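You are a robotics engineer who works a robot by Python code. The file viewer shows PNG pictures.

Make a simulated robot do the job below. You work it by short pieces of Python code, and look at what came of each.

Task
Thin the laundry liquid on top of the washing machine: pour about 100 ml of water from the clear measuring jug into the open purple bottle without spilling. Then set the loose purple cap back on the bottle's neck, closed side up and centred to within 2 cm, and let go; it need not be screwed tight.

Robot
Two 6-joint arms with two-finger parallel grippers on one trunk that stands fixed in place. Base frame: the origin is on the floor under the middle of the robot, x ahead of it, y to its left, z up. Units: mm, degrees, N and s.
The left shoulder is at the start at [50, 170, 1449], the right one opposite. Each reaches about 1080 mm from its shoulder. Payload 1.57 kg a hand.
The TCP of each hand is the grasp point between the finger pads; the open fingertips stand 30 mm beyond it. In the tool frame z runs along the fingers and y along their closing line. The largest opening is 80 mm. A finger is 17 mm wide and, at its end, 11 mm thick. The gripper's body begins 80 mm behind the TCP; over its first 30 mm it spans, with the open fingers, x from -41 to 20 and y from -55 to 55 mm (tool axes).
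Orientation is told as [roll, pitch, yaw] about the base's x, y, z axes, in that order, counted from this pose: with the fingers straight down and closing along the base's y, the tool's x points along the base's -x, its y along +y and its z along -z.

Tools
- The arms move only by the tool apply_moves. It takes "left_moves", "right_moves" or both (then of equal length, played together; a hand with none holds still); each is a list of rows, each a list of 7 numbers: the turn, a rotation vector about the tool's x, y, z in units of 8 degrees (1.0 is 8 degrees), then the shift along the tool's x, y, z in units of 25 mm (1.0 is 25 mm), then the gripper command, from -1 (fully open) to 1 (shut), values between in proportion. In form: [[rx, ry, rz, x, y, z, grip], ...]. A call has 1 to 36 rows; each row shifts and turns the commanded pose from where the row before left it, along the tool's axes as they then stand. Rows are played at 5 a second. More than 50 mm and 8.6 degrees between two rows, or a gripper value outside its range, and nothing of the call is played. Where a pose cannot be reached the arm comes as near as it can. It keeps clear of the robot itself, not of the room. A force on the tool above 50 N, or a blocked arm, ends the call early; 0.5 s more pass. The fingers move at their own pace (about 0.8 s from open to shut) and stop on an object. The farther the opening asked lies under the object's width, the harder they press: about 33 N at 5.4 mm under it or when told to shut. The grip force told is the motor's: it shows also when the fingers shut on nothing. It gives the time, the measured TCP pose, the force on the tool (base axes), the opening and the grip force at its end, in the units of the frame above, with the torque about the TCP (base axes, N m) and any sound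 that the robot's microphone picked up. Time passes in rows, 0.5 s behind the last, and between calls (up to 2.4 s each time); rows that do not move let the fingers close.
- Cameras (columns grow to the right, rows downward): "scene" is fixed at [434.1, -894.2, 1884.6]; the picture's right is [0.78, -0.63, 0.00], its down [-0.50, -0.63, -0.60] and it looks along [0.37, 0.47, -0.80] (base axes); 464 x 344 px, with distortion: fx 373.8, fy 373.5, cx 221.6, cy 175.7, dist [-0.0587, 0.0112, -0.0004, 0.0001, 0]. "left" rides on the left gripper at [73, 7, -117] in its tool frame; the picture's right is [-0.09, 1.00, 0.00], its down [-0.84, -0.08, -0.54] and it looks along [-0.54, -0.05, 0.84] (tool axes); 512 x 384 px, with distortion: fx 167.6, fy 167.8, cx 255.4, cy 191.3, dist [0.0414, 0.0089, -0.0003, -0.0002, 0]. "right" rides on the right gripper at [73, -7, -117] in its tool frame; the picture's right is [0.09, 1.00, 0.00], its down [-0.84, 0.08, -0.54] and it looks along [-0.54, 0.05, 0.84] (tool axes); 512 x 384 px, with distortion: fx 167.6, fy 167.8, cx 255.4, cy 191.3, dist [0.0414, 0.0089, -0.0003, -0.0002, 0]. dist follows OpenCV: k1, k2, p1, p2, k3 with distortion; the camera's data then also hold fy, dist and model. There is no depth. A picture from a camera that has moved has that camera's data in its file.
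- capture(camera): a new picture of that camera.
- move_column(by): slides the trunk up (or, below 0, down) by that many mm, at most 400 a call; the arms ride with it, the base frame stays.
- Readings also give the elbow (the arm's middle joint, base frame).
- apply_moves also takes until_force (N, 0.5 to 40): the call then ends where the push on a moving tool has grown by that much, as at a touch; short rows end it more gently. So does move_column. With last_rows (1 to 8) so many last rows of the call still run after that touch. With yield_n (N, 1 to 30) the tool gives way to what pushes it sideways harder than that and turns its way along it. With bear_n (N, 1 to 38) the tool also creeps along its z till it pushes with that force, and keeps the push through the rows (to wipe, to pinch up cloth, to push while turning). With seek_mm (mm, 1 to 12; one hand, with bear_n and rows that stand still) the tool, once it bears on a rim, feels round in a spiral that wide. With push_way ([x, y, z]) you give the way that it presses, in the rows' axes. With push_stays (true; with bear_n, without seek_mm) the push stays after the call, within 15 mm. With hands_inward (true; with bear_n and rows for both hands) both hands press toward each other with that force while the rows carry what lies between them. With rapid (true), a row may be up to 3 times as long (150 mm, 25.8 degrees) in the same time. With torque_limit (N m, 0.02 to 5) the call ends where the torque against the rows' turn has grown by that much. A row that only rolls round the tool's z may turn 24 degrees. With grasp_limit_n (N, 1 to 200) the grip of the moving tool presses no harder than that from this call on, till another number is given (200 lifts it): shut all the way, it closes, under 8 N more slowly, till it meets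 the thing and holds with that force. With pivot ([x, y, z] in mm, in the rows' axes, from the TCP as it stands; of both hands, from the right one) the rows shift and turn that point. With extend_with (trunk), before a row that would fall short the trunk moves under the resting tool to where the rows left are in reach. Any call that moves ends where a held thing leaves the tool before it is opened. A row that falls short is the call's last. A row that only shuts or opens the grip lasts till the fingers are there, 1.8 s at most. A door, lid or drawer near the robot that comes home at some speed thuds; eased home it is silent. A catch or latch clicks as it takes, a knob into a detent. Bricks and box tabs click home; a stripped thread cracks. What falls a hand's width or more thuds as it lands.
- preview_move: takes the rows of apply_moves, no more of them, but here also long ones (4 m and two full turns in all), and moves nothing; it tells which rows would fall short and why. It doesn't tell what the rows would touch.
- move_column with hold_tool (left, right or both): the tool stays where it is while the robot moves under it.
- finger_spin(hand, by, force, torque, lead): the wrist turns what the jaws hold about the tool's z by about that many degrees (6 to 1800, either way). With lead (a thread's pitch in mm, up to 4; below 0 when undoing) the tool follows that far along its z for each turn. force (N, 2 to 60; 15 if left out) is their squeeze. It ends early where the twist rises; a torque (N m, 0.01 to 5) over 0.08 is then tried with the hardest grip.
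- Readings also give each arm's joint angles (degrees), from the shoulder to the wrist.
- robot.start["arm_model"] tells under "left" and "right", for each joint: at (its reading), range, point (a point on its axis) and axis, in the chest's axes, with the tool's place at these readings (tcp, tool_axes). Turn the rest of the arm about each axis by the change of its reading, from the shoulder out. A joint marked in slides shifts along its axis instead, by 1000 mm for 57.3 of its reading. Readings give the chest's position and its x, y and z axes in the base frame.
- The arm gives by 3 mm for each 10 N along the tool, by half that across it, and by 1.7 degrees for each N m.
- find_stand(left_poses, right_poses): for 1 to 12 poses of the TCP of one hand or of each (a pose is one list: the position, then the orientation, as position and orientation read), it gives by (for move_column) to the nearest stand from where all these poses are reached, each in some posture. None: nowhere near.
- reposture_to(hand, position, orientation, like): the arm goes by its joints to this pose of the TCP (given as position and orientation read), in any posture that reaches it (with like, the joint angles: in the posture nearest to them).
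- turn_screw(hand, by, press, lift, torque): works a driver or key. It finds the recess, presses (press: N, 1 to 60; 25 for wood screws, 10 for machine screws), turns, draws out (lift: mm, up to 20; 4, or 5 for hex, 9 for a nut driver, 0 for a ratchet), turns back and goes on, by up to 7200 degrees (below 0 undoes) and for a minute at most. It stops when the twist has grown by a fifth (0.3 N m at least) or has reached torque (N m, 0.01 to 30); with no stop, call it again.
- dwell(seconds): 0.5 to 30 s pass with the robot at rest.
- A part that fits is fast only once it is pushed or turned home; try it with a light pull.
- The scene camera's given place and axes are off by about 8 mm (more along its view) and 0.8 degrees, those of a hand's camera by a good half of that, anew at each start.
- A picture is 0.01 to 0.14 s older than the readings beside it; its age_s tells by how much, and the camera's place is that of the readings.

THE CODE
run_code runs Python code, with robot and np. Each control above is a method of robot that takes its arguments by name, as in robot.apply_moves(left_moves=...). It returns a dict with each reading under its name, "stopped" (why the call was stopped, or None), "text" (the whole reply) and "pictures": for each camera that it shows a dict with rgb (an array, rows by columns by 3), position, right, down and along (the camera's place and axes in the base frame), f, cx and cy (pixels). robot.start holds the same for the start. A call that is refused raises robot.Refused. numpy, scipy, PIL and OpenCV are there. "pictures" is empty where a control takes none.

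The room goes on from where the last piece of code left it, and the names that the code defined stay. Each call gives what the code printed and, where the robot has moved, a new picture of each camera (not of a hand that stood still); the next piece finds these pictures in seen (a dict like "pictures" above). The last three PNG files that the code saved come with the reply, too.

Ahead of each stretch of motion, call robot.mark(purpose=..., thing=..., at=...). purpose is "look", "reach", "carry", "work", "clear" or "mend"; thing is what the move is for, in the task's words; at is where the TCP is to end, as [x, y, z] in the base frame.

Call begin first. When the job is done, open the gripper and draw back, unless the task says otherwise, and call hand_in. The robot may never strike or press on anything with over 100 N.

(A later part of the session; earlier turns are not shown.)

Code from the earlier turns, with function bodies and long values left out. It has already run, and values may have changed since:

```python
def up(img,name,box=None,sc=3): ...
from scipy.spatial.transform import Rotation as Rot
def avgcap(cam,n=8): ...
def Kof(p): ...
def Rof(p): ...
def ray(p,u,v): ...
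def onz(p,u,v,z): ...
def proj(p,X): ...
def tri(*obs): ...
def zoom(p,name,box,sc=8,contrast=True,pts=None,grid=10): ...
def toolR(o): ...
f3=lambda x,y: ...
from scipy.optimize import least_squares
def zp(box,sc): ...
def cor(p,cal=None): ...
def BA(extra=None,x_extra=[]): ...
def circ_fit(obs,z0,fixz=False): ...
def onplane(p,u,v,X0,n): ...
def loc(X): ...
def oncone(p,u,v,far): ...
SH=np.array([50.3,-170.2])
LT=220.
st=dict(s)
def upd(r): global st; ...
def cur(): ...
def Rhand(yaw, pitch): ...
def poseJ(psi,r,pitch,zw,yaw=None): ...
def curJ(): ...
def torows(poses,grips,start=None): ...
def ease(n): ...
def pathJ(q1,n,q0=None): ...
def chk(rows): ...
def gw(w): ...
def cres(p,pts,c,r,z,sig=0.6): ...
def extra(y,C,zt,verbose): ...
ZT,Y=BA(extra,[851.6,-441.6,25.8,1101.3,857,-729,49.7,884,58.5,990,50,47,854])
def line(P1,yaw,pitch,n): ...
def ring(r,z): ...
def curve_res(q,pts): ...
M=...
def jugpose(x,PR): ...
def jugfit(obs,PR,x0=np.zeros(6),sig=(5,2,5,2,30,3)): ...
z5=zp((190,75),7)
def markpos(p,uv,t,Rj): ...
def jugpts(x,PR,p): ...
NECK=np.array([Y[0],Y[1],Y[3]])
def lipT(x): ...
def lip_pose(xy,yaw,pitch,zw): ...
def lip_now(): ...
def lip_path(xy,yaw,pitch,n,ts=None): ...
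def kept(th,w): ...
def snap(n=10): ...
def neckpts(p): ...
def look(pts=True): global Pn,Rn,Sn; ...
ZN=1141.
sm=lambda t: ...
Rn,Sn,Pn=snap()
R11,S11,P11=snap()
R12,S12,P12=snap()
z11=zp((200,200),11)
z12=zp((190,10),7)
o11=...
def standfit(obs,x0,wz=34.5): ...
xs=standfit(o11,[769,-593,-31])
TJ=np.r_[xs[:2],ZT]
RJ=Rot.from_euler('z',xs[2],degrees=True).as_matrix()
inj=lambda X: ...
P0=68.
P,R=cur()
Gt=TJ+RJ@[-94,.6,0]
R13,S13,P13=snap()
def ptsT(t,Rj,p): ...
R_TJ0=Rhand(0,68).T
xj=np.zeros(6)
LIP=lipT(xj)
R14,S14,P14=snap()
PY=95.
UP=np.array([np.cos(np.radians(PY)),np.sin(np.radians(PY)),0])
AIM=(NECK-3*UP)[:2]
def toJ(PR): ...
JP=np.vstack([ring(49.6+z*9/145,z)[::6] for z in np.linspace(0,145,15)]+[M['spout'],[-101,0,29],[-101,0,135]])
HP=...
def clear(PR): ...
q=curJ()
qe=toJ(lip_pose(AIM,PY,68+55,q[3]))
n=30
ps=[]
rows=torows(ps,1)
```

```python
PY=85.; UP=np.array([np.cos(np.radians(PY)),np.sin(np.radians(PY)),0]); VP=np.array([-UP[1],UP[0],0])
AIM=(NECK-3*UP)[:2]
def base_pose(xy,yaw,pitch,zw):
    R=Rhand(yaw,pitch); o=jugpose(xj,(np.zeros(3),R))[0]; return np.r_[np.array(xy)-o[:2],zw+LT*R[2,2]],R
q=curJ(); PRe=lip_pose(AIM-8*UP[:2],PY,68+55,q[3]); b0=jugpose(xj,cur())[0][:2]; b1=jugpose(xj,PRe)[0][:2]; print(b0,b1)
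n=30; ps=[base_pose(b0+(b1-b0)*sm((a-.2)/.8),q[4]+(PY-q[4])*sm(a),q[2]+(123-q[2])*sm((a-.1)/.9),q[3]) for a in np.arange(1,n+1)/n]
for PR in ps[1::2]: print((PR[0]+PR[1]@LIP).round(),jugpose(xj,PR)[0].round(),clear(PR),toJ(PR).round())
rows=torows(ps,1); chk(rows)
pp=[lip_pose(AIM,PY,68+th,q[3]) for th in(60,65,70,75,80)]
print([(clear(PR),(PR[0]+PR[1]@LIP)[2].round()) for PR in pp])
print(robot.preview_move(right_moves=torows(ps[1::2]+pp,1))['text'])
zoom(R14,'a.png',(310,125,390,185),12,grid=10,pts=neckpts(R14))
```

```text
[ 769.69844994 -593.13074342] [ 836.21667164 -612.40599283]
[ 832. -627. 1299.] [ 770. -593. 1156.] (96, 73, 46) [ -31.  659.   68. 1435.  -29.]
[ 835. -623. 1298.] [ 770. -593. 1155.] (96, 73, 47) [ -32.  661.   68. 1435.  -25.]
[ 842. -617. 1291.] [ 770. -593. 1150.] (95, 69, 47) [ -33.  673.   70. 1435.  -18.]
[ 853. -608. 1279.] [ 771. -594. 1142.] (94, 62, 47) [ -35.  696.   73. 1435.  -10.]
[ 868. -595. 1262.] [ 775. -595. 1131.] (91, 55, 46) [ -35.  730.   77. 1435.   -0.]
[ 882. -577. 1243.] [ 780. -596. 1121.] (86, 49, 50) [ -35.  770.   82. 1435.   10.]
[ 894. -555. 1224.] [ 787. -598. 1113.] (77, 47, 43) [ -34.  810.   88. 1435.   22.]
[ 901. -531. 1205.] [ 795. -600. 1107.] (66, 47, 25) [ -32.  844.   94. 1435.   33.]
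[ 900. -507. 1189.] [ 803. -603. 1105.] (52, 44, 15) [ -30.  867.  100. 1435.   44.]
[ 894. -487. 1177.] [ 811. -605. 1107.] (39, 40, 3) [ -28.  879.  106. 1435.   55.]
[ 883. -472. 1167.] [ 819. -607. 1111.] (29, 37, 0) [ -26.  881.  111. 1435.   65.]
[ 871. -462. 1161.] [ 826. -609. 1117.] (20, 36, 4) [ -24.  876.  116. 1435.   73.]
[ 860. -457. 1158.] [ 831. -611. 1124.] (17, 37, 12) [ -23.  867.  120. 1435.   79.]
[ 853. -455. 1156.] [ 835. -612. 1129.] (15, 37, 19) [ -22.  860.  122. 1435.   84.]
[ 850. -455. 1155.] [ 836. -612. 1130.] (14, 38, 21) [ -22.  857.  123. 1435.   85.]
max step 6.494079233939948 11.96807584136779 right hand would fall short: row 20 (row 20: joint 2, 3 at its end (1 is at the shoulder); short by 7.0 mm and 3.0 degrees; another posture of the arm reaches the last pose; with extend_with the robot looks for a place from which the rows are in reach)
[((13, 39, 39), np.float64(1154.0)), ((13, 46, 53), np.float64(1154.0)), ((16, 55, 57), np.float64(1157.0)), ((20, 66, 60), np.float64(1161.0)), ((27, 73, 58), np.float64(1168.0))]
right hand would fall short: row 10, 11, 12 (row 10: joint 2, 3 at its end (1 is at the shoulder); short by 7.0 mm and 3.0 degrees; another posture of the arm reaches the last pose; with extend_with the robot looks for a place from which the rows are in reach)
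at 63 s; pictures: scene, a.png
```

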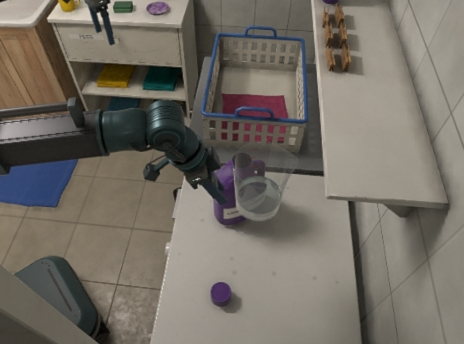

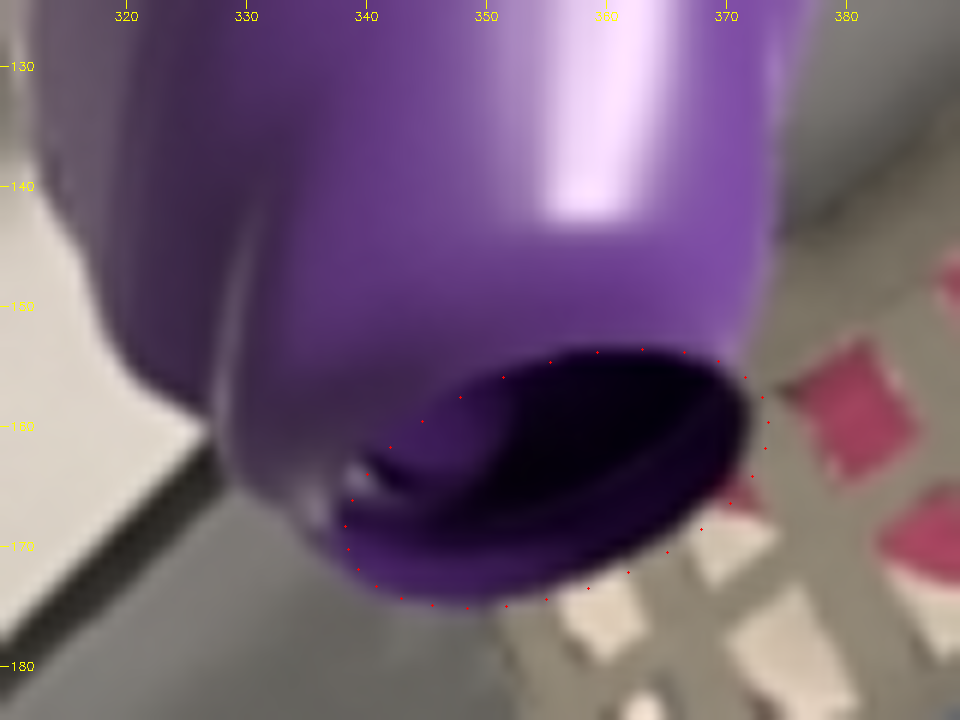

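```python
NECK=np.array([850.7,-444.8,1102.])
PY=76.; UP=np.array([np.cos(np.radians(PY)),np.sin(np.radians(PY)),0]); VP=np.array([-UP[1],UP[0],0])
AIM=(NECK-3*UP)[:2]
PRe=lip_pose(AIM-5*UP[:2],PY,68+55,q[3]); b1=jugpose(xj,PRe)[0][:2]; print(b0,b1)
n=28; ps=[base_pose(b0+(b1-b0)*sm((a-.45)/.55),q[4]+(PY-q[4])*sm(a),q[2]+(123-q[2])*sm((a-.1)/.9),q[3]) for a in np.arange(1,n+1)/n]
for PR in ps[1::2]: print((PR[0]+PR[1]@LIP).round(),jugpose(xj,PR)[0].round(),clear(PR),toJ(PR).round())
rows=torows(ps,1); chk(rows)
pp=[lip_pose(AIM,PY,68+th,q[3]) for th in(60,65,70,75,80)]
print([(clear(PR),(PR[0]+PR[1]@LIP)[2].round()) for PR in pp])
print(robot.preview_move(right_moves=torows(ps[1::2]+pp,1))['text'])
```

```text
[ 769.69844994 -593.13074342] [ 810.44539816 -606.25238953]
[ 832. -627. 1299.] [ 770. -593. 1156.] (95, 73, 46) [ -31.  659.   68. 1435.  -29.]
[ 835. -623. 1298.] [ 770. -593. 1155.] (94, 72, 47) [ -32.  662.   69. 1435.  -24.]
[ 843. -616. 1289.] [ 770. -593. 1148.] (94, 68, 47) [ -33.  676.   71. 1435.  -18.]
[ 854. -607. 1274.] [ 770. -593. 1139.] (93, 60, 48) [ -35.  701.   74. 1435.   -9.]
[ 867. -592. 1255.] [ 770. -593. 1128.] (90, 52, 51) [-3.500e+01  7.340e+02  7.900e+01  1.435e+03  1.000e+00]
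[ 877. -571. 1235.] [ 770. -593. 1117.] (84, 45, 59) [ -35.  771.   85. 1435.   12.]
[ 882. -546. 1214.] [ 771. -593. 1109.] (73, 42, 53) [ -33.  804.   91. 1435.   23.]
[ 884. -520. 1196.] [ 775. -595. 1105.] (58, 40, 40) [ -31.  832.   98. 1435.   34.]
[ 881. -497. 1181.] [ 781. -597. 1106.] (43, 36, 34) [ -29.  851.  104. 1435.   45.]
[ 874. -478. 1170.] [ 789. -599. 1110.] (30, 34, 25) [ -27.  860.  110. 1435.   55.]
[ 865. -464. 1162.] [ 797. -602. 1116.] (21, 33, 24) [ -24.  861.  115. 1435.   63.]
[ 857. -457. 1158.] [ 804. -604. 1123.] (17, 33, 27) [ -23.  857.  119. 1435.   70.]
[ 851. -453. 1156.] [ 809. -606. 1128.] (15, 35, 31) [ -22.  852.  122. 1435.   74.]
[ 849. -453. 1155.] [ 810. -606. 1130.] (14, 36, 33) [ -22.  850.  123. 1435.   76.]
max step 6.535232738366554 10.643189613979196 every row is in reach
[((13, 39, 46), np.float64(1154.0)), ((13, 46, 58), np.float64(1154.0)), ((16, 55, 71), np.float64(1157.0)), ((20, 66, 74), np.float64(1161.0)), ((27, 73, 70), np.float64(1168.0))]
every row is in reach
at 63 s; pictures: scene
```

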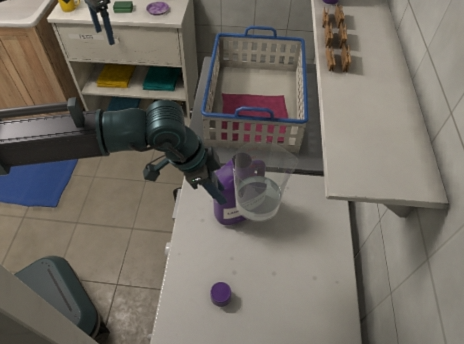

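```python
PS_IN=ps; Q_IN=q.copy()
q0=q.copy(); q0[2]=67.9
rows=torows(ps,1,start=poseJ(*q0))
robot.mark(purpose='carry',thing='clear measuring jug',at=ps[-1][0].round().tolist())
r=upd(robot.apply_moves(right_moves=rows))
def rel(): 
    l=lip_now()-NECK; t,Rj=jugpose(xj,cur()); print('lip along %.1f side %.1f z %.1f tilt %.2f roll %.2f'%(l@UP,l@VP,lip_now()[2],np.degrees(np.arccos(Rj[2,2])),np.degrees(np.arcsin(Rj[2,1]))),st.get('right_mean force'))
rel()
def look(pts=True):
    global Rn,Sn,Pn
    Rn,Sn,Pn=snap()
    zoom(Rn,'a.png',(170,120,350,275),6,grid=10,pts=np.vstack([jugpts(xj,Pn,Rn),neckpts(Rn)]) if pts else None)
    zoom(Sn,'b.png',(200,90,320,230),8,grid=10,pts=np.vstack([jugpts(xj,Pn,Sn),neckpts(Sn)]) if pts else None)
look(); R15,S15,P15=Rn,Sn,Pn
```

```text
t 68.5 stop None P [811.0, -598.6, 1248.4] O [0.0, 33.0, 75.7] F [0.6, 1.2, -3.5] T [-0.14, 0.05, -0.02] w 21.6 32.7 J [21.6, 0.0, 12.3, 13.3, -32.8, -85.8, -96.2] chest 1436.4
lip along -7.4 side -0.1 z 1153.6 tilt 55.00 roll 0.00 None
at 69 s; pictures: scene, right, a.png, b.png
```

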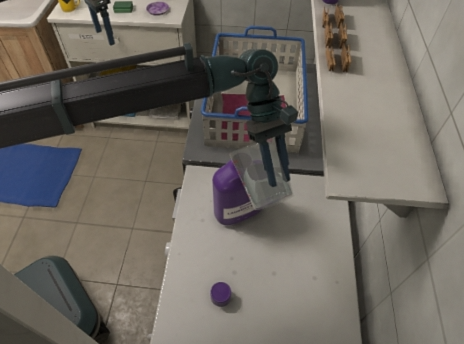

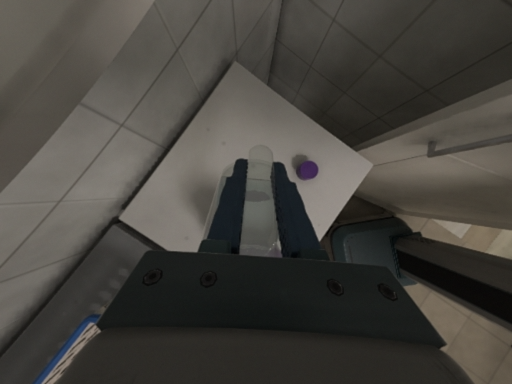

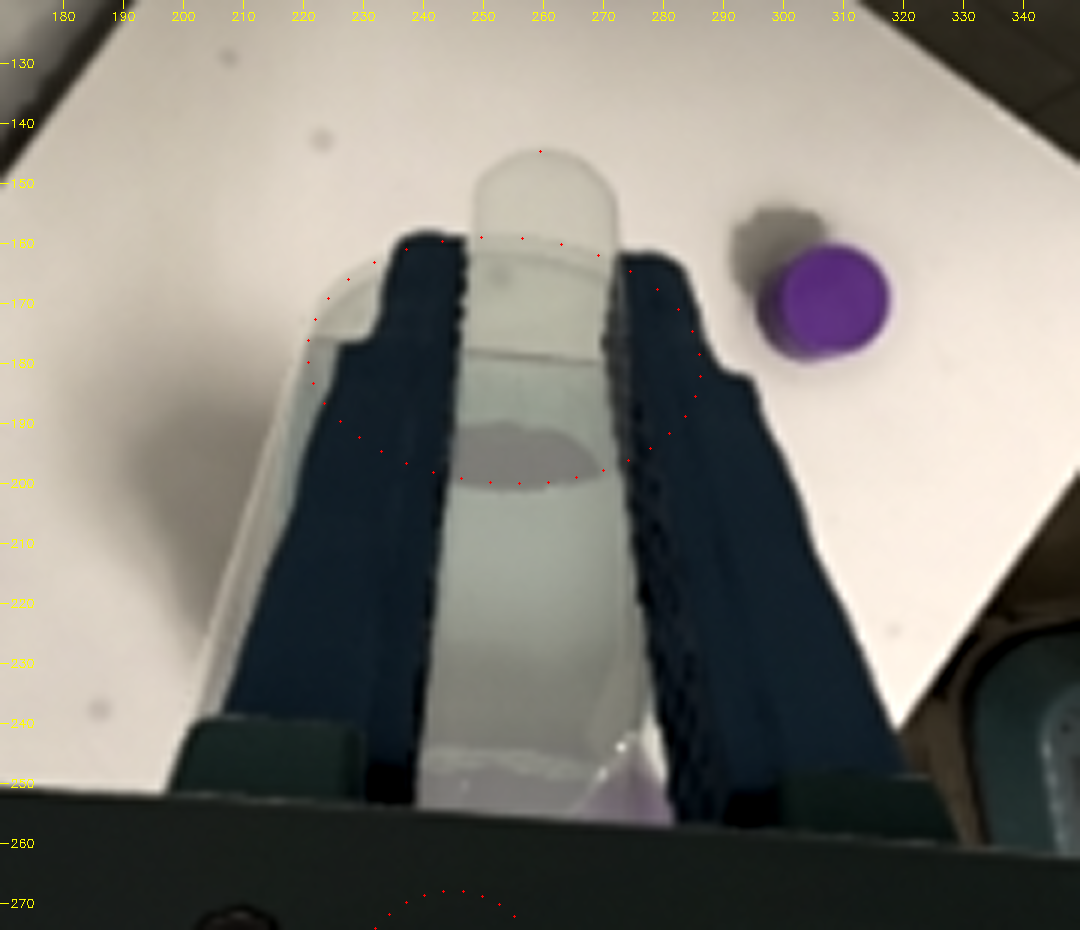

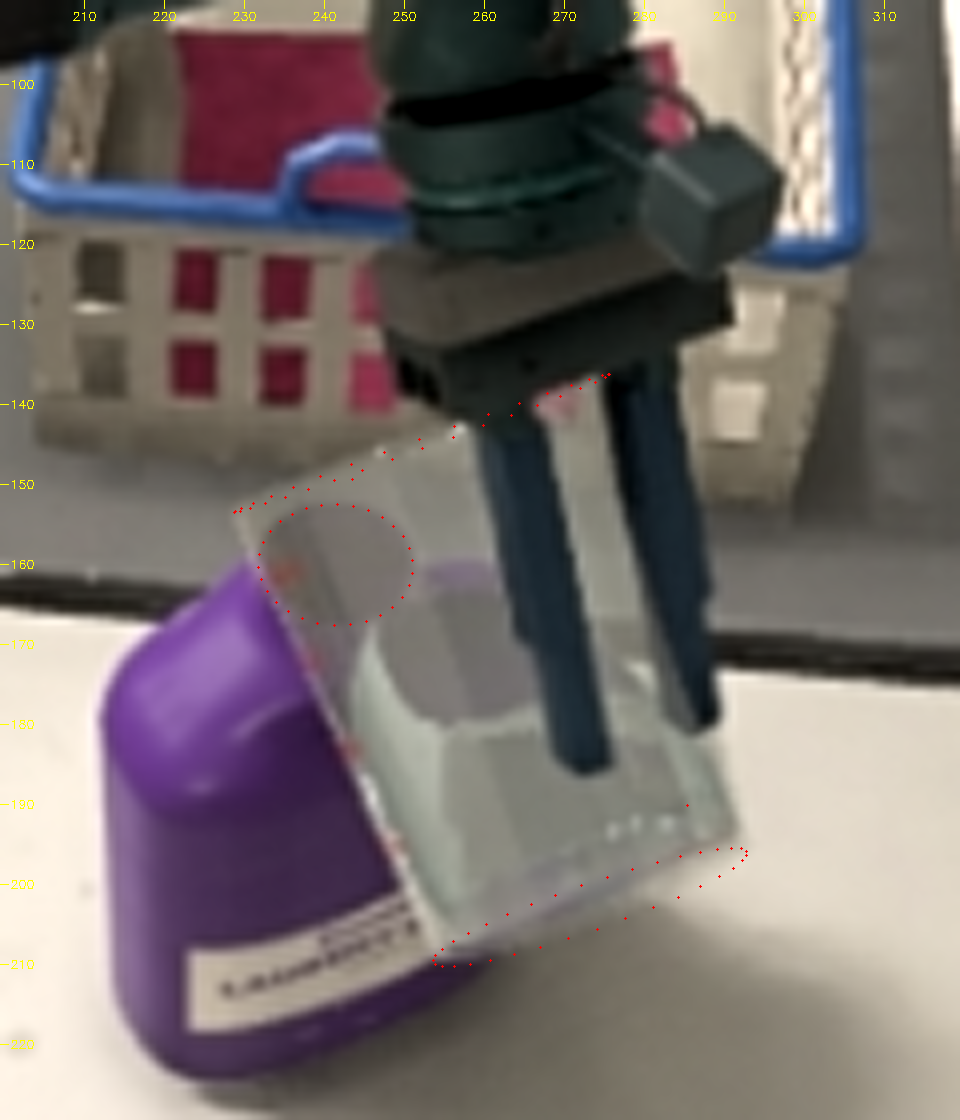

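```python
r=upd(robot.dwell(seconds=3)); W0=r['right_mean force']; print(W0)
ZW=curJ()[3]; CMD=cur(); TH=55.; ALONG=-7.4
def tilt(th,along,n,hold=0):
    global CMD,TH,ALONG
    ps=[lip_pose((NECK+(ALONG+(along-ALONG)*a)*UP)[:2],PY,68+TH+(th-TH)*a,ZW) for a in ease(n)]
    rows=torows(ps,1,start=CMD)+[[0,0,0,0,0,0,1]]*hold
    robot.mark(purpose='work',thing='water from the clear measuring jug into the purple bottle',at=ps[-1][0].round().tolist())
    r=upd(robot.apply_moves(right_moves=rows)); CMD=ps[-1];TH=th;ALONG=along; rel()
    for l in r['text'].split('\n'):
        if 'sound' in l or 'heard' in l: print(l)
tilt(62.5,-4,10,5); look(False); R16,S16,P16=Rn,Sn,Pn
```

```text
t 72.0 stop None P [810.8, -598.6, 1248.3] O [0.0, 33.0, 75.7] F [0.0, 0.4, -3.6] T [-0.12, 0.03, -0.01] w 21.6 32.9 J [21.6, 0.0, 12.3, 13.3, -32.7, -85.8, -96.1] chest 1436.4
[0.0, -0.03, -3.83]
t 75.1 stop None P [814.4, -582.7, 1265.7] O [0.0, 40.6, 76.3] F [0.4, 0.5, -3.3] T [-0.1, 0.07, 0.02] w 21.6 33.0 J [18.9, 0.0, 12.1, 13.1, -40.3, -86.4, -93.9] chest 1436.4
lip along -5.0 side 2.0 z 1151.7 tilt 62.60 roll 0.00 [0.09, -0.04, -3.88]
at 75 s; pictures: scene, right, a.png, b.png
```

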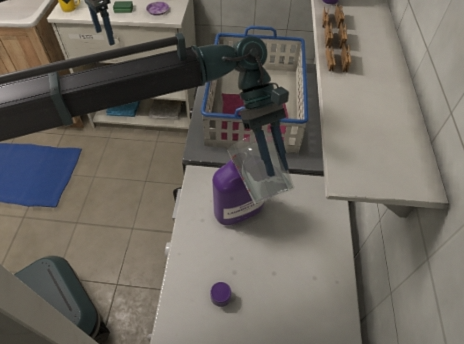

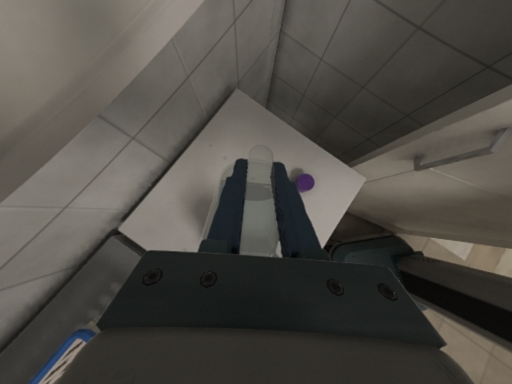

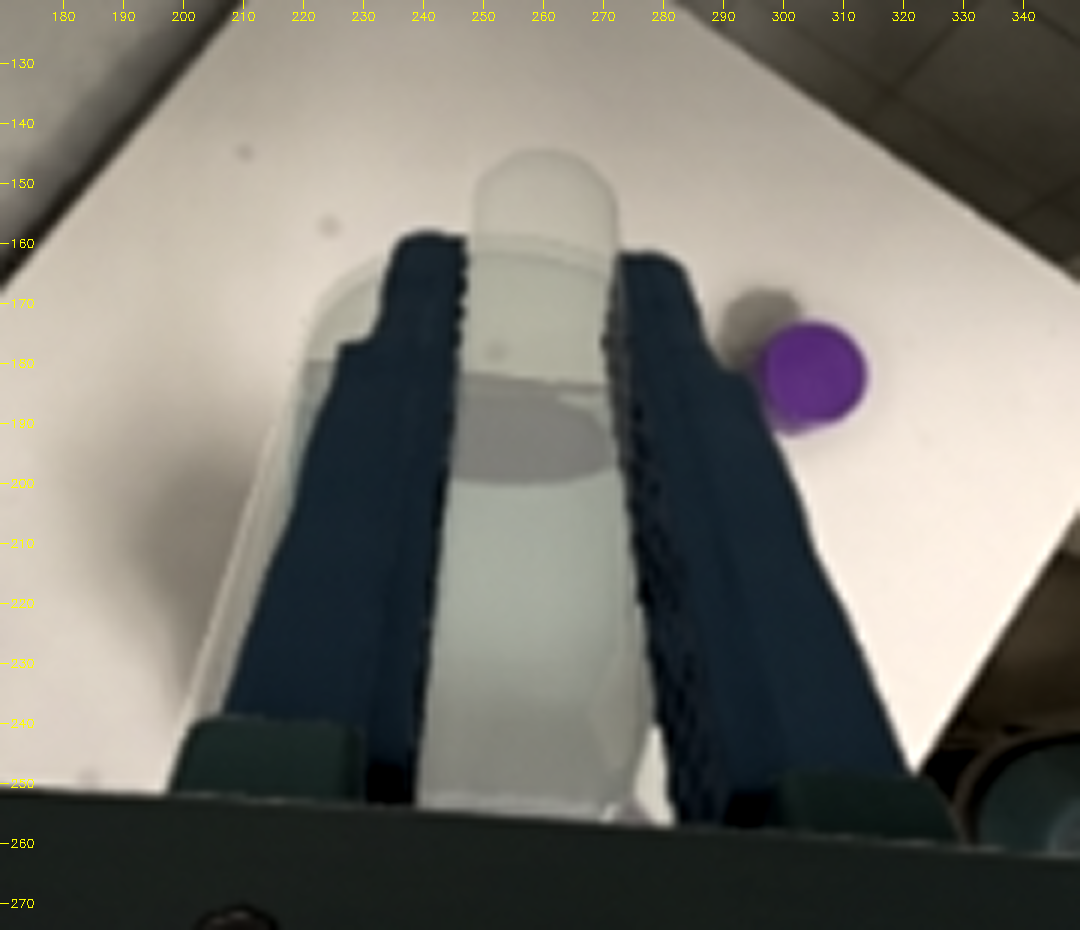

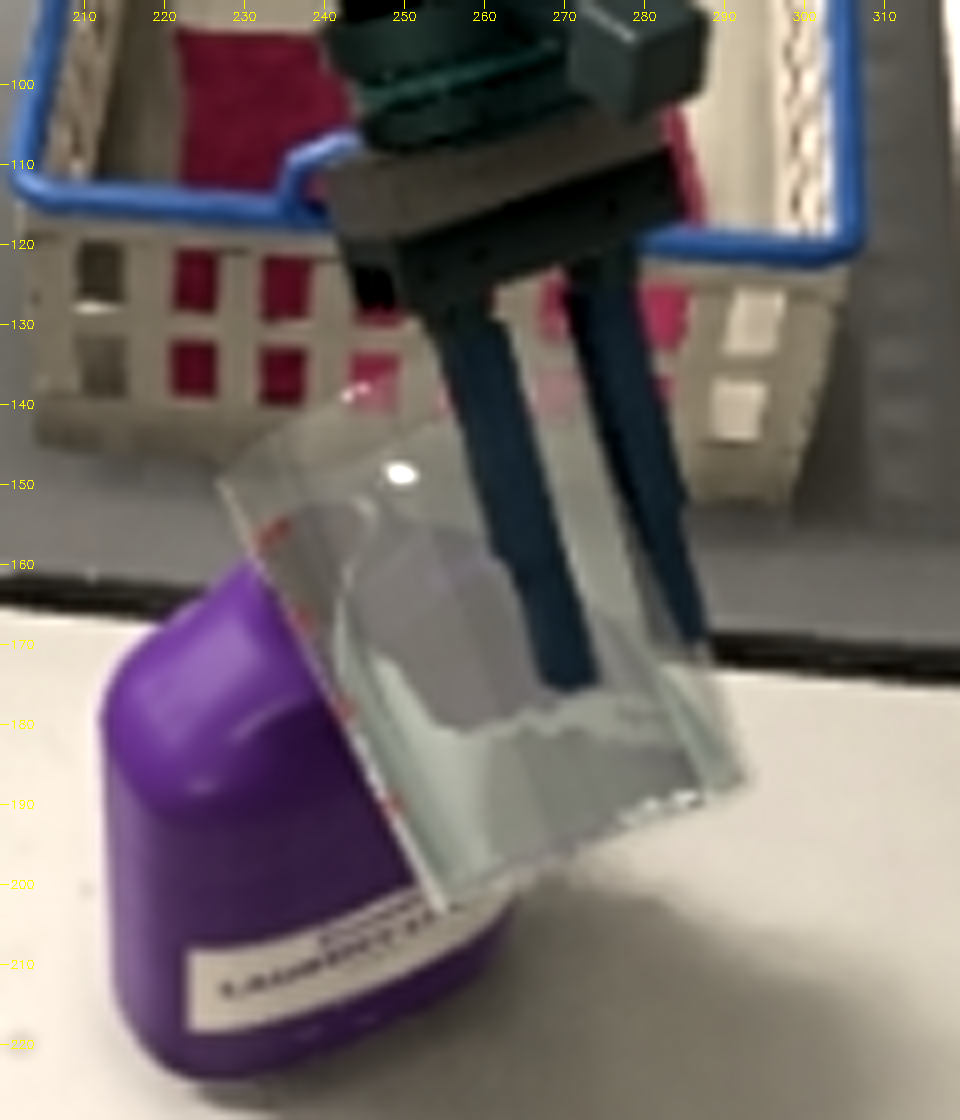

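```python
za=zp((170,120),6)
def vol_line(p,PR,uv):
    t,Rj=jugpose(xj,PR); th=np.degrees(np.arccos(Rj[2,2]))
    # fixed camera-to-jug pose, from the picture where the overlay matched
    t0,Rj0=jugpose(xj,P15); X=Rj0.T@(onplane(cor(R15),*uv,t0+Rj0@[0,0,3.4],Rj0[:,2])-t0)
    return X[0].round(1),round(th,1),kept(th,(X[0],3.4))
print(vol_line(R15,P15,za(540,357)),vol_line(R16,P16,za(540,379)))
tilt(65.5,-4,8,7); look(False); R17,S17,P17=Rn,Sn,Pn
```

```text
(np.float64(-14.5), np.float64(55.0), np.float64(214.9)) (np.float64(-6.0), np.float64(62.6), np.float64(215.804))
t 78.2 stop None P [816.9, -575.9, 1274.4] O [0.2, 43.6, 76.4] F [0.2, 0.6, -3.4] T [-0.06, 0.04, 0.01] w 21.6 33.4 J [17.9, 0.0, 12.1, 13.1, -43.5, -87.2, -93.0] chest 1436.4
lip along -4.0 side 1.4 z 1153.4 tilt 65.60 roll 0.14 [-0.12, 0.14, -3.67]
at 82 s; pictures: scene, right, a.png, b.png
```

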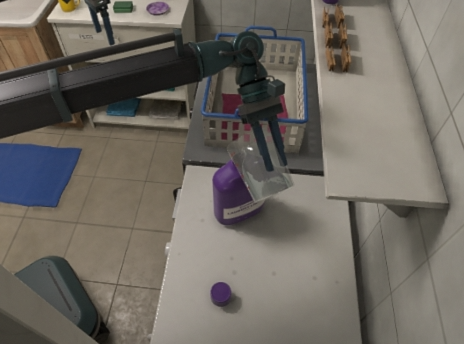

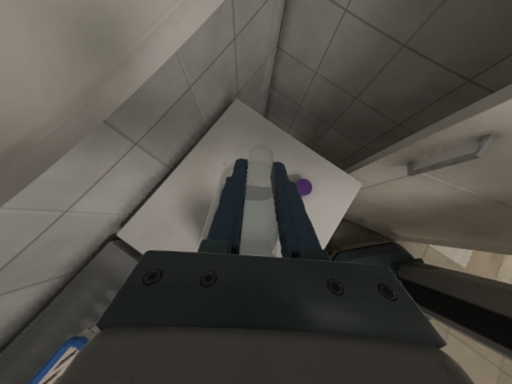

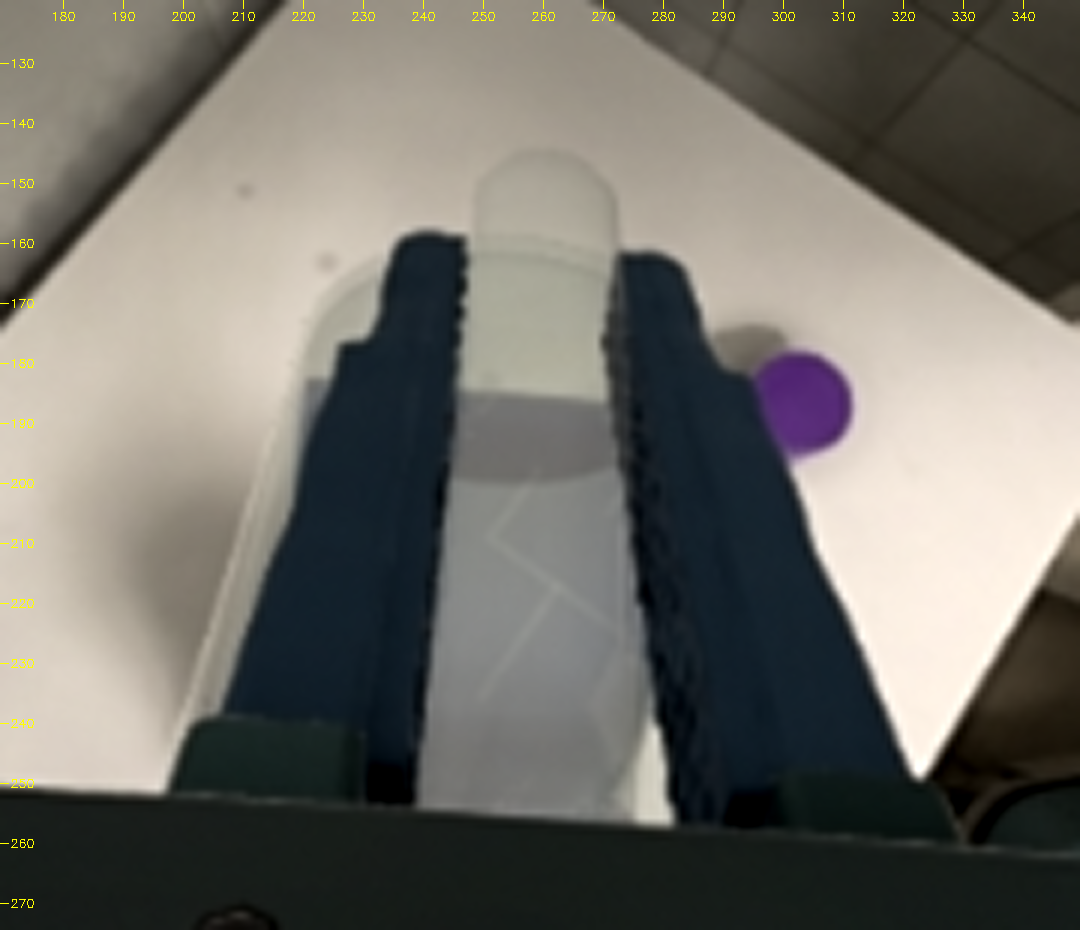

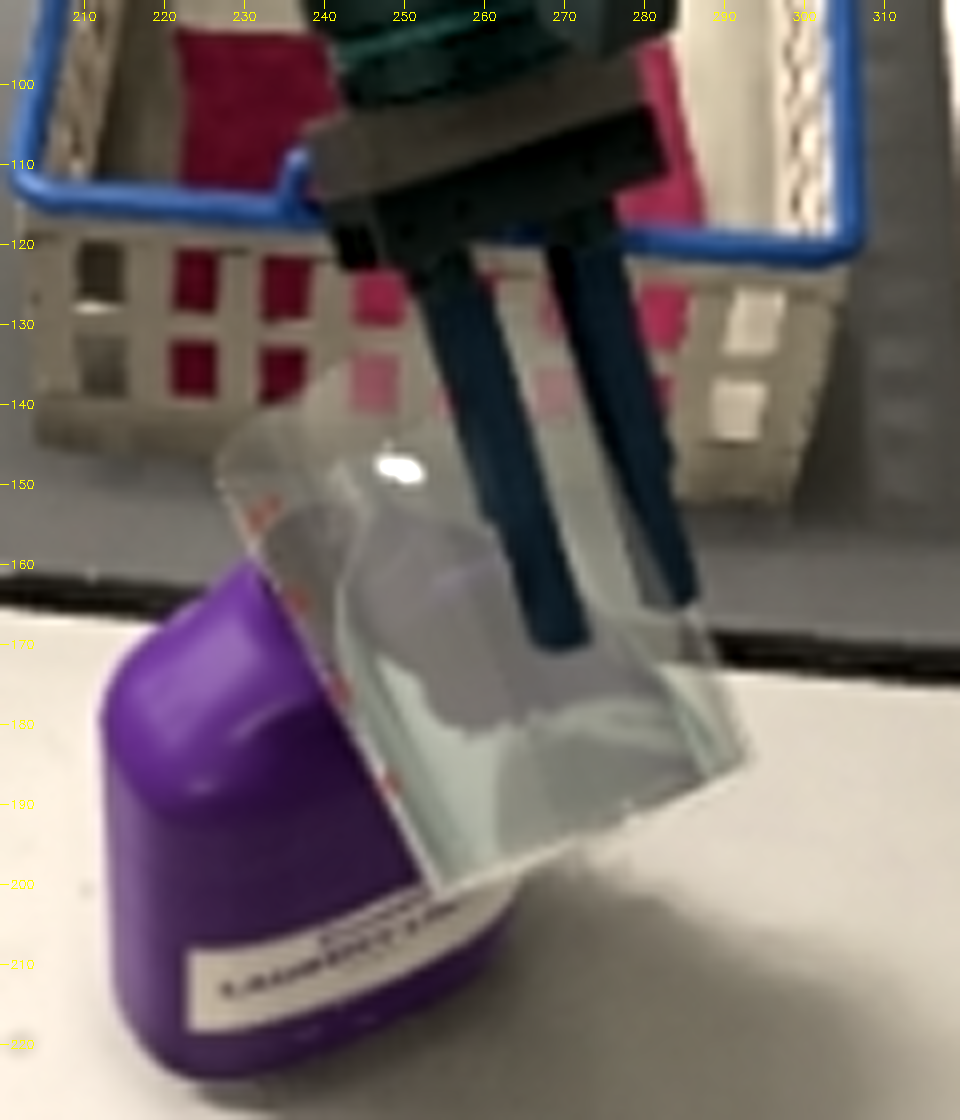

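```python
def linerow(p,lo=176,hi=197):
    g=p['rgb'].astype(float)[...,1] if 'f32' not in p else p['f32'][...,1]
    prof=g[:,255:265].mean(1); d=-(np.diff(prof)); i=lo+np.argmax(d[lo:hi]); w=np.clip(d[i-1:i+2],0,None)
    return (w@np.arange(i-1,i+2))/w.sum()+.5
print(linerow(R16),za(540,379),linerow(R17),vol_line(R17,P17,(259.5,linerow(R17))))
print('seen',linerow(seen['right']),vol_line(None,cur(),(259.5,linerow(seen['right']))))
r=upd(robot.dwell(seconds=2)); rel()
p=avgcap('right',3); print(linerow(p),vol_line(None,cur(),(259.5,linerow(p))))
Sx=avgcap('scene',3); zoom(Sx,'b.png',(180,120,330,260),7,grid=10)
```

```text
182.75736127335938 (259.5, 182.66666666666666) 185.4225788300456 (np.float64(0.6), np.float64(65.6), np.float64(184.376))
seen 185.9160583941606 (np.float64(1.9), np.float64(65.6), np.float64(173.032))
t 86.8 stop None P [816.9, -575.9, 1274.3] O [0.2, 43.6, 76.4] F [-0.4, 0.4, -2.4] T [-0.1, -0.01, 0.01] w 21.6 33.7 J [17.9, 0.0, 12.1, 13.1, -43.5, -87.2, -93.0] chest 1436.4
lip along -4.0 side 1.4 z 1153.3 tilt 65.60 roll 0.14 [0.06, 0.18, -3.57]
185.9343663605987 (np.float64(1.9), np.float64(65.6), np.float64(172.7))
at 88 s; pictures: scene, b.png
```

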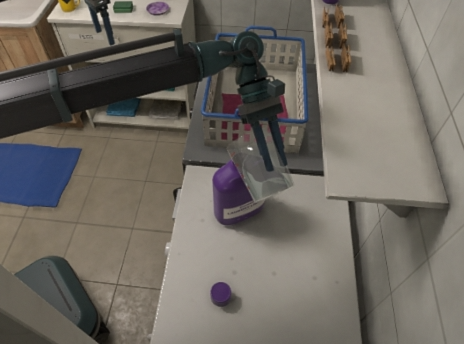

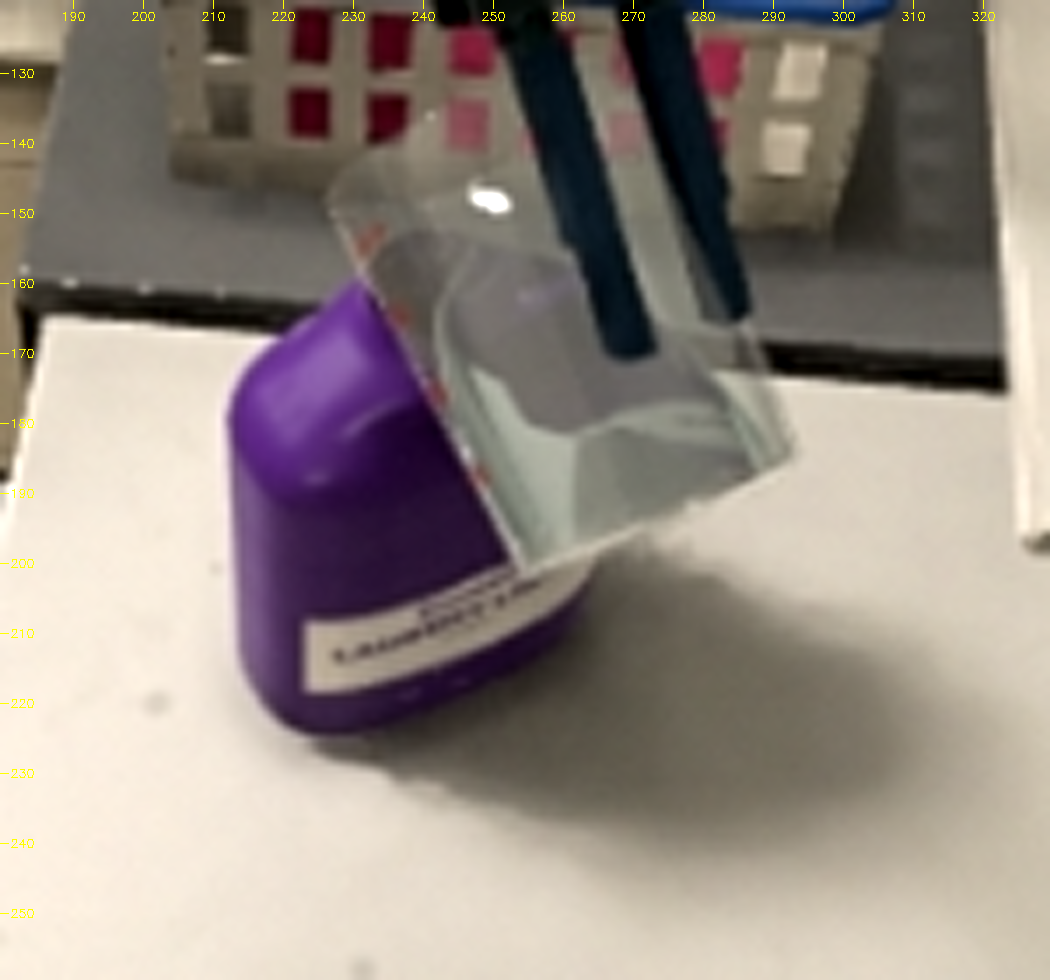

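```python
tilt(69.9,-4.5,14,8)
r=upd(robot.dwell(seconds=3)); rel()
p=avgcap('right',3); print(linerow(p),vol_line(None,cur(),(259.5,linerow(p))))
zoom(p,'a.png',(170,120,350,275),6,grid=10)
Sx=avgcap('scene',2); zoom(Sx,'b.png',(180,120,330,260),7,grid=10)
```

```text
t 93.0 stop None P [817.8, -567.3, 1285.6] O [0.3, 48.0, 76.5] F [-0.1, 0.3, -3.0] T [-0.04, -0.01, -0.01] w 21.6 32.9 J [16.5, 0.0, 12.1, 13.1, -47.9, -88.0, -91.9] chest 1436.4
lip along -5.1 side 2.7 z 1154.9 tilt 70.00 roll 0.20 [-0.18, 0.13, -3.15]
t 96.1 stop None P [817.9, -567.3, 1285.5] O [0.3, 47.9, 76.6] F [0.3, -0.6, -3.2] T [-0.08, 0.02, -0.01] w 21.6 32.5 J [16.5, 0.0, 12.1, 13.1, -47.9, -88.0, -91.9] chest 1436.4
lip along -4.8 side 2.9 z 1155.0 tilt 69.90 roll 0.20 [0.21, -0.06, -3.01]
189.87046307741446 (np.float64(12.0), np.float64(69.9), np.float64(122.448))
at 98 s; pictures: scene, right, a.png, b.png
```

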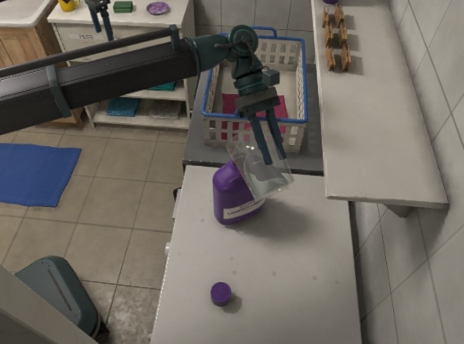

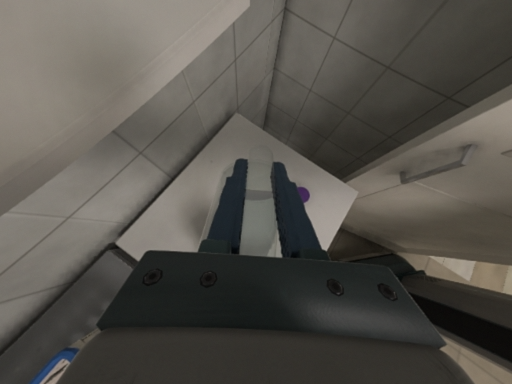

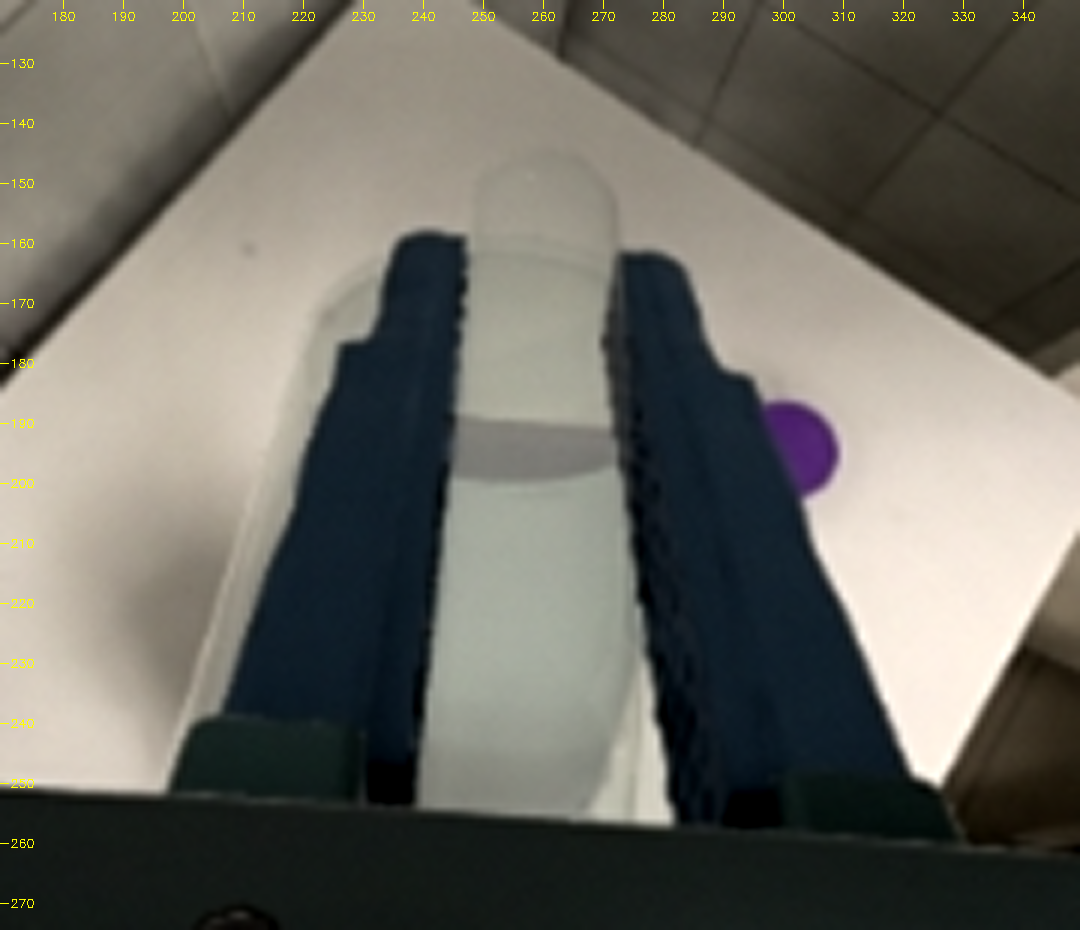

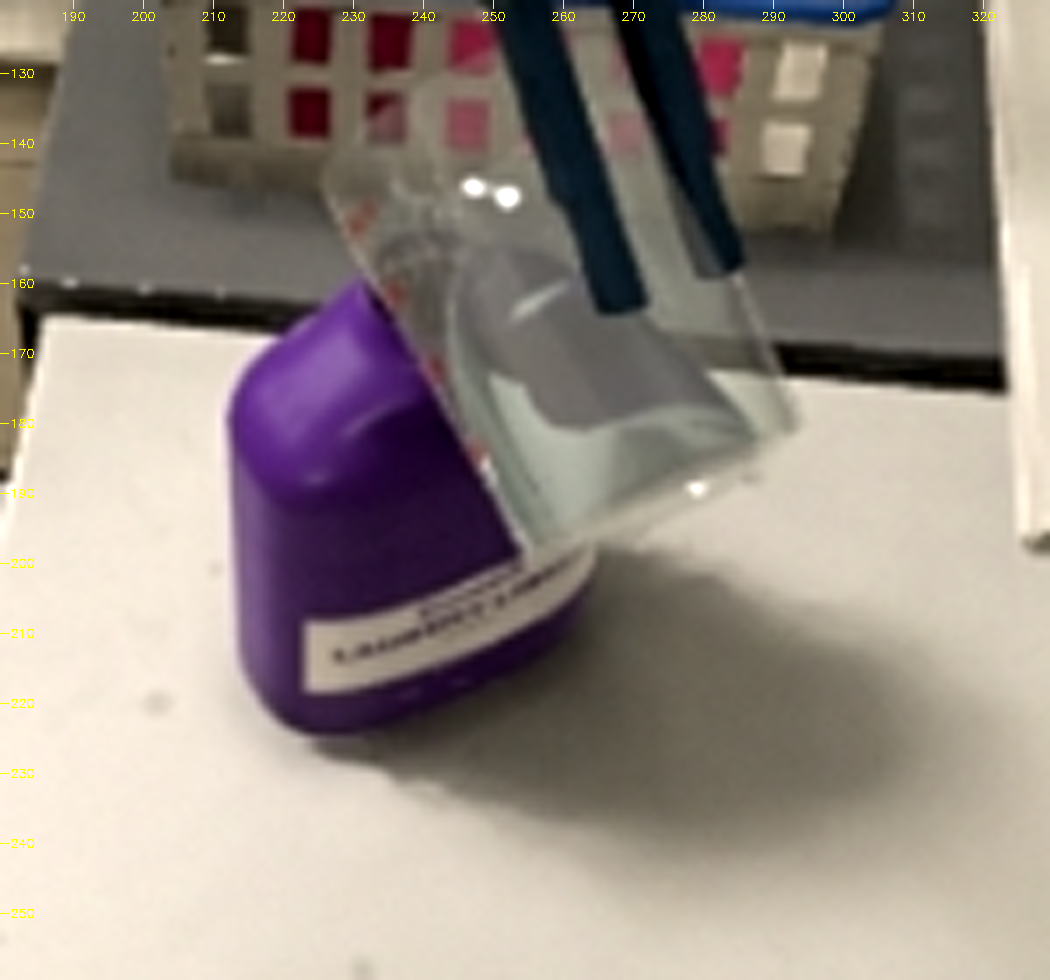

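```python
tilt(70.3,-4.5,3,0)
r=upd(robot.dwell(seconds=4)); rel()
p=avgcap('right',3); print(linerow(p),vol_line(None,cur(),(259.5,linerow(p))))
```

```text
t 98.7 stop None P [819.5, -566.3, 1287.2] O [0.4, 48.3, 76.6] F [-0.7, 0.3, -3.4] T [-0.06, 0.01, -0.02] w 21.6 33.2 J [16.3, 0.0, 12.1, 13.1, -48.2, -88.1, -91.9] chest 1436.4
lip along -4.4 side 1.5 z 1155.8 tilt 70.30 roll 0.27 None
t 102.8 stop None P [819.5, -566.3, 1287.1] O [0.4, 48.2, 76.6] F [0.2, 0.5, -3.9] T [-0.01, 0.01, -0.01] w 21.6 33.0 J [16.3, 0.0, 12.1, 13.1, -48.2, -88.1, -91.9] chest 1436.4
lip along -4.1 side 1.5 z 1155.9 tilt 70.20 roll 0.27 [0.02, 0.09, -2.81]
190.33226565767188 (np.float64(13.3), np.float64(70.2), np.float64(114.772))
at 104 s; pictures: scene
```

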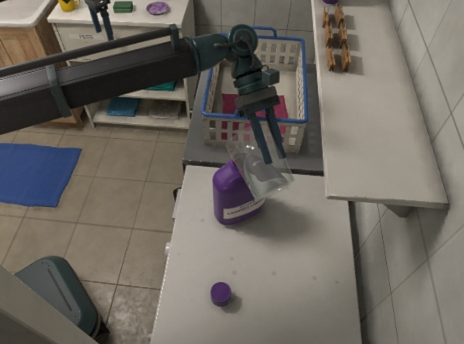

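```python
# one flowing path: back to 55 deg about the spout, then the way in, reversed
way=[toJ(lip_pose((NECK+(ALONG+(-8-ALONG)*a)*UP)[:2],PY,68+TH+(55-TH)*a,ZW)) for a in np.linspace(0,1,12)]
way+=[toJ(PR) for PR in PS_IN[::-1][1:]]+[np.r_[Q_IN[:2],68,Q_IN[3:]]]
way=np.array(way); way[:,3]=ZW
sL=np.r_[0,np.cumsum(np.hypot(np.diff(way[:,2])*1.5,np.diff(way[:,4])))]
from scipy.ndimage import gaussian_filter1d
ss=np.r_[0,ease(32)]*sL[-1]; Wq=np.array([np.interp(ss,sL,way[:,k]) for k in range(5)]).T
Wq[1:-1]=gaussian_filter1d(Wq,.8,axis=0,mode='nearest')[1:-1]
ps=[poseJ(*w) for w in Wq[1:]]; print(np.min([clear(PR) for PR in ps],0),[clear(PR)[0] for PR in ps[:14]])
rows=torows(ps,1,start=CMD); chk(rows)
```

```text
[11 31 24] [14, 13, 12, 11, 11, 11, 11, 13, 15, 18, 21, 28, 34, 41]
max step 6.461396623556884 10.896857236286003 every row is in reach
at 105 s; pictures: scene
```

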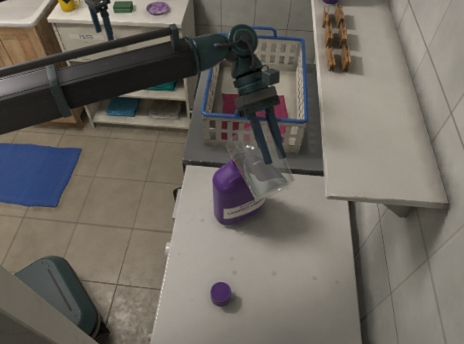

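```python
JHOME=np.array([855.3,-731.0]); PRh=base_pose(JHOME,-34,68,1128)
robot.mark(purpose='carry',thing='clear measuring jug',at=PRh[0].round().tolist())
r=upd(robot.apply_moves(right_moves=rows)); print(curJ(),jugpose(xj,cur())[0])
R18,S18,P18=snap(6)
b=jugpose(xj,cur())[0]
if r['stopped'] is None and np.linalg.norm(b[:2]-[770,-593])<12:
    r=upd(robot.move_column(by=-282)); print(curJ(),jugpose(xj,cur())[0])
R19,S19,P19=snap(6)
zoom(R18,'a.png',(120,0,480,260),4,grid=20,pts=neckpts(R18))
zoom(S19,'b.png',(170,130,350,320),6,grid=10)
```

```text
t 111.8 stop None P [688.8, -548.6, 1230.1] O [0.0, -21.8, -29.8] F [0.6, 0.2, -2.6] T [0.14, 0.2, -0.01] w 21.6 32.9 J [30.7, 0.0, 6.9, 7.8, 0.4, -68.1, -1.0] chest 1436.4
[ -30.7580968   660.51461053   68.2        1434.36688191  -29.8       ] [ 769.84621163 -595.70703412 1155.47233143]
t 115.5 stop None P [688.0, -548.5, 947.9] O [0.0, -21.9, -29.8] F [0.3, -0.9, -2.5] T [0.11, 0.23, 0.02] w 21.6 32.9 J [30.7, 0.0, 6.9, 7.8, 0.4, -68.0, -1.0] chest 1153.9
[ -30.78669669  659.41974539   68.1        1152.02397586  -29.8       ] [ 769.159114   -595.67169392  873.4360523 ]
at 115 s; pictures: scene, right, left, a.png, b.png
```

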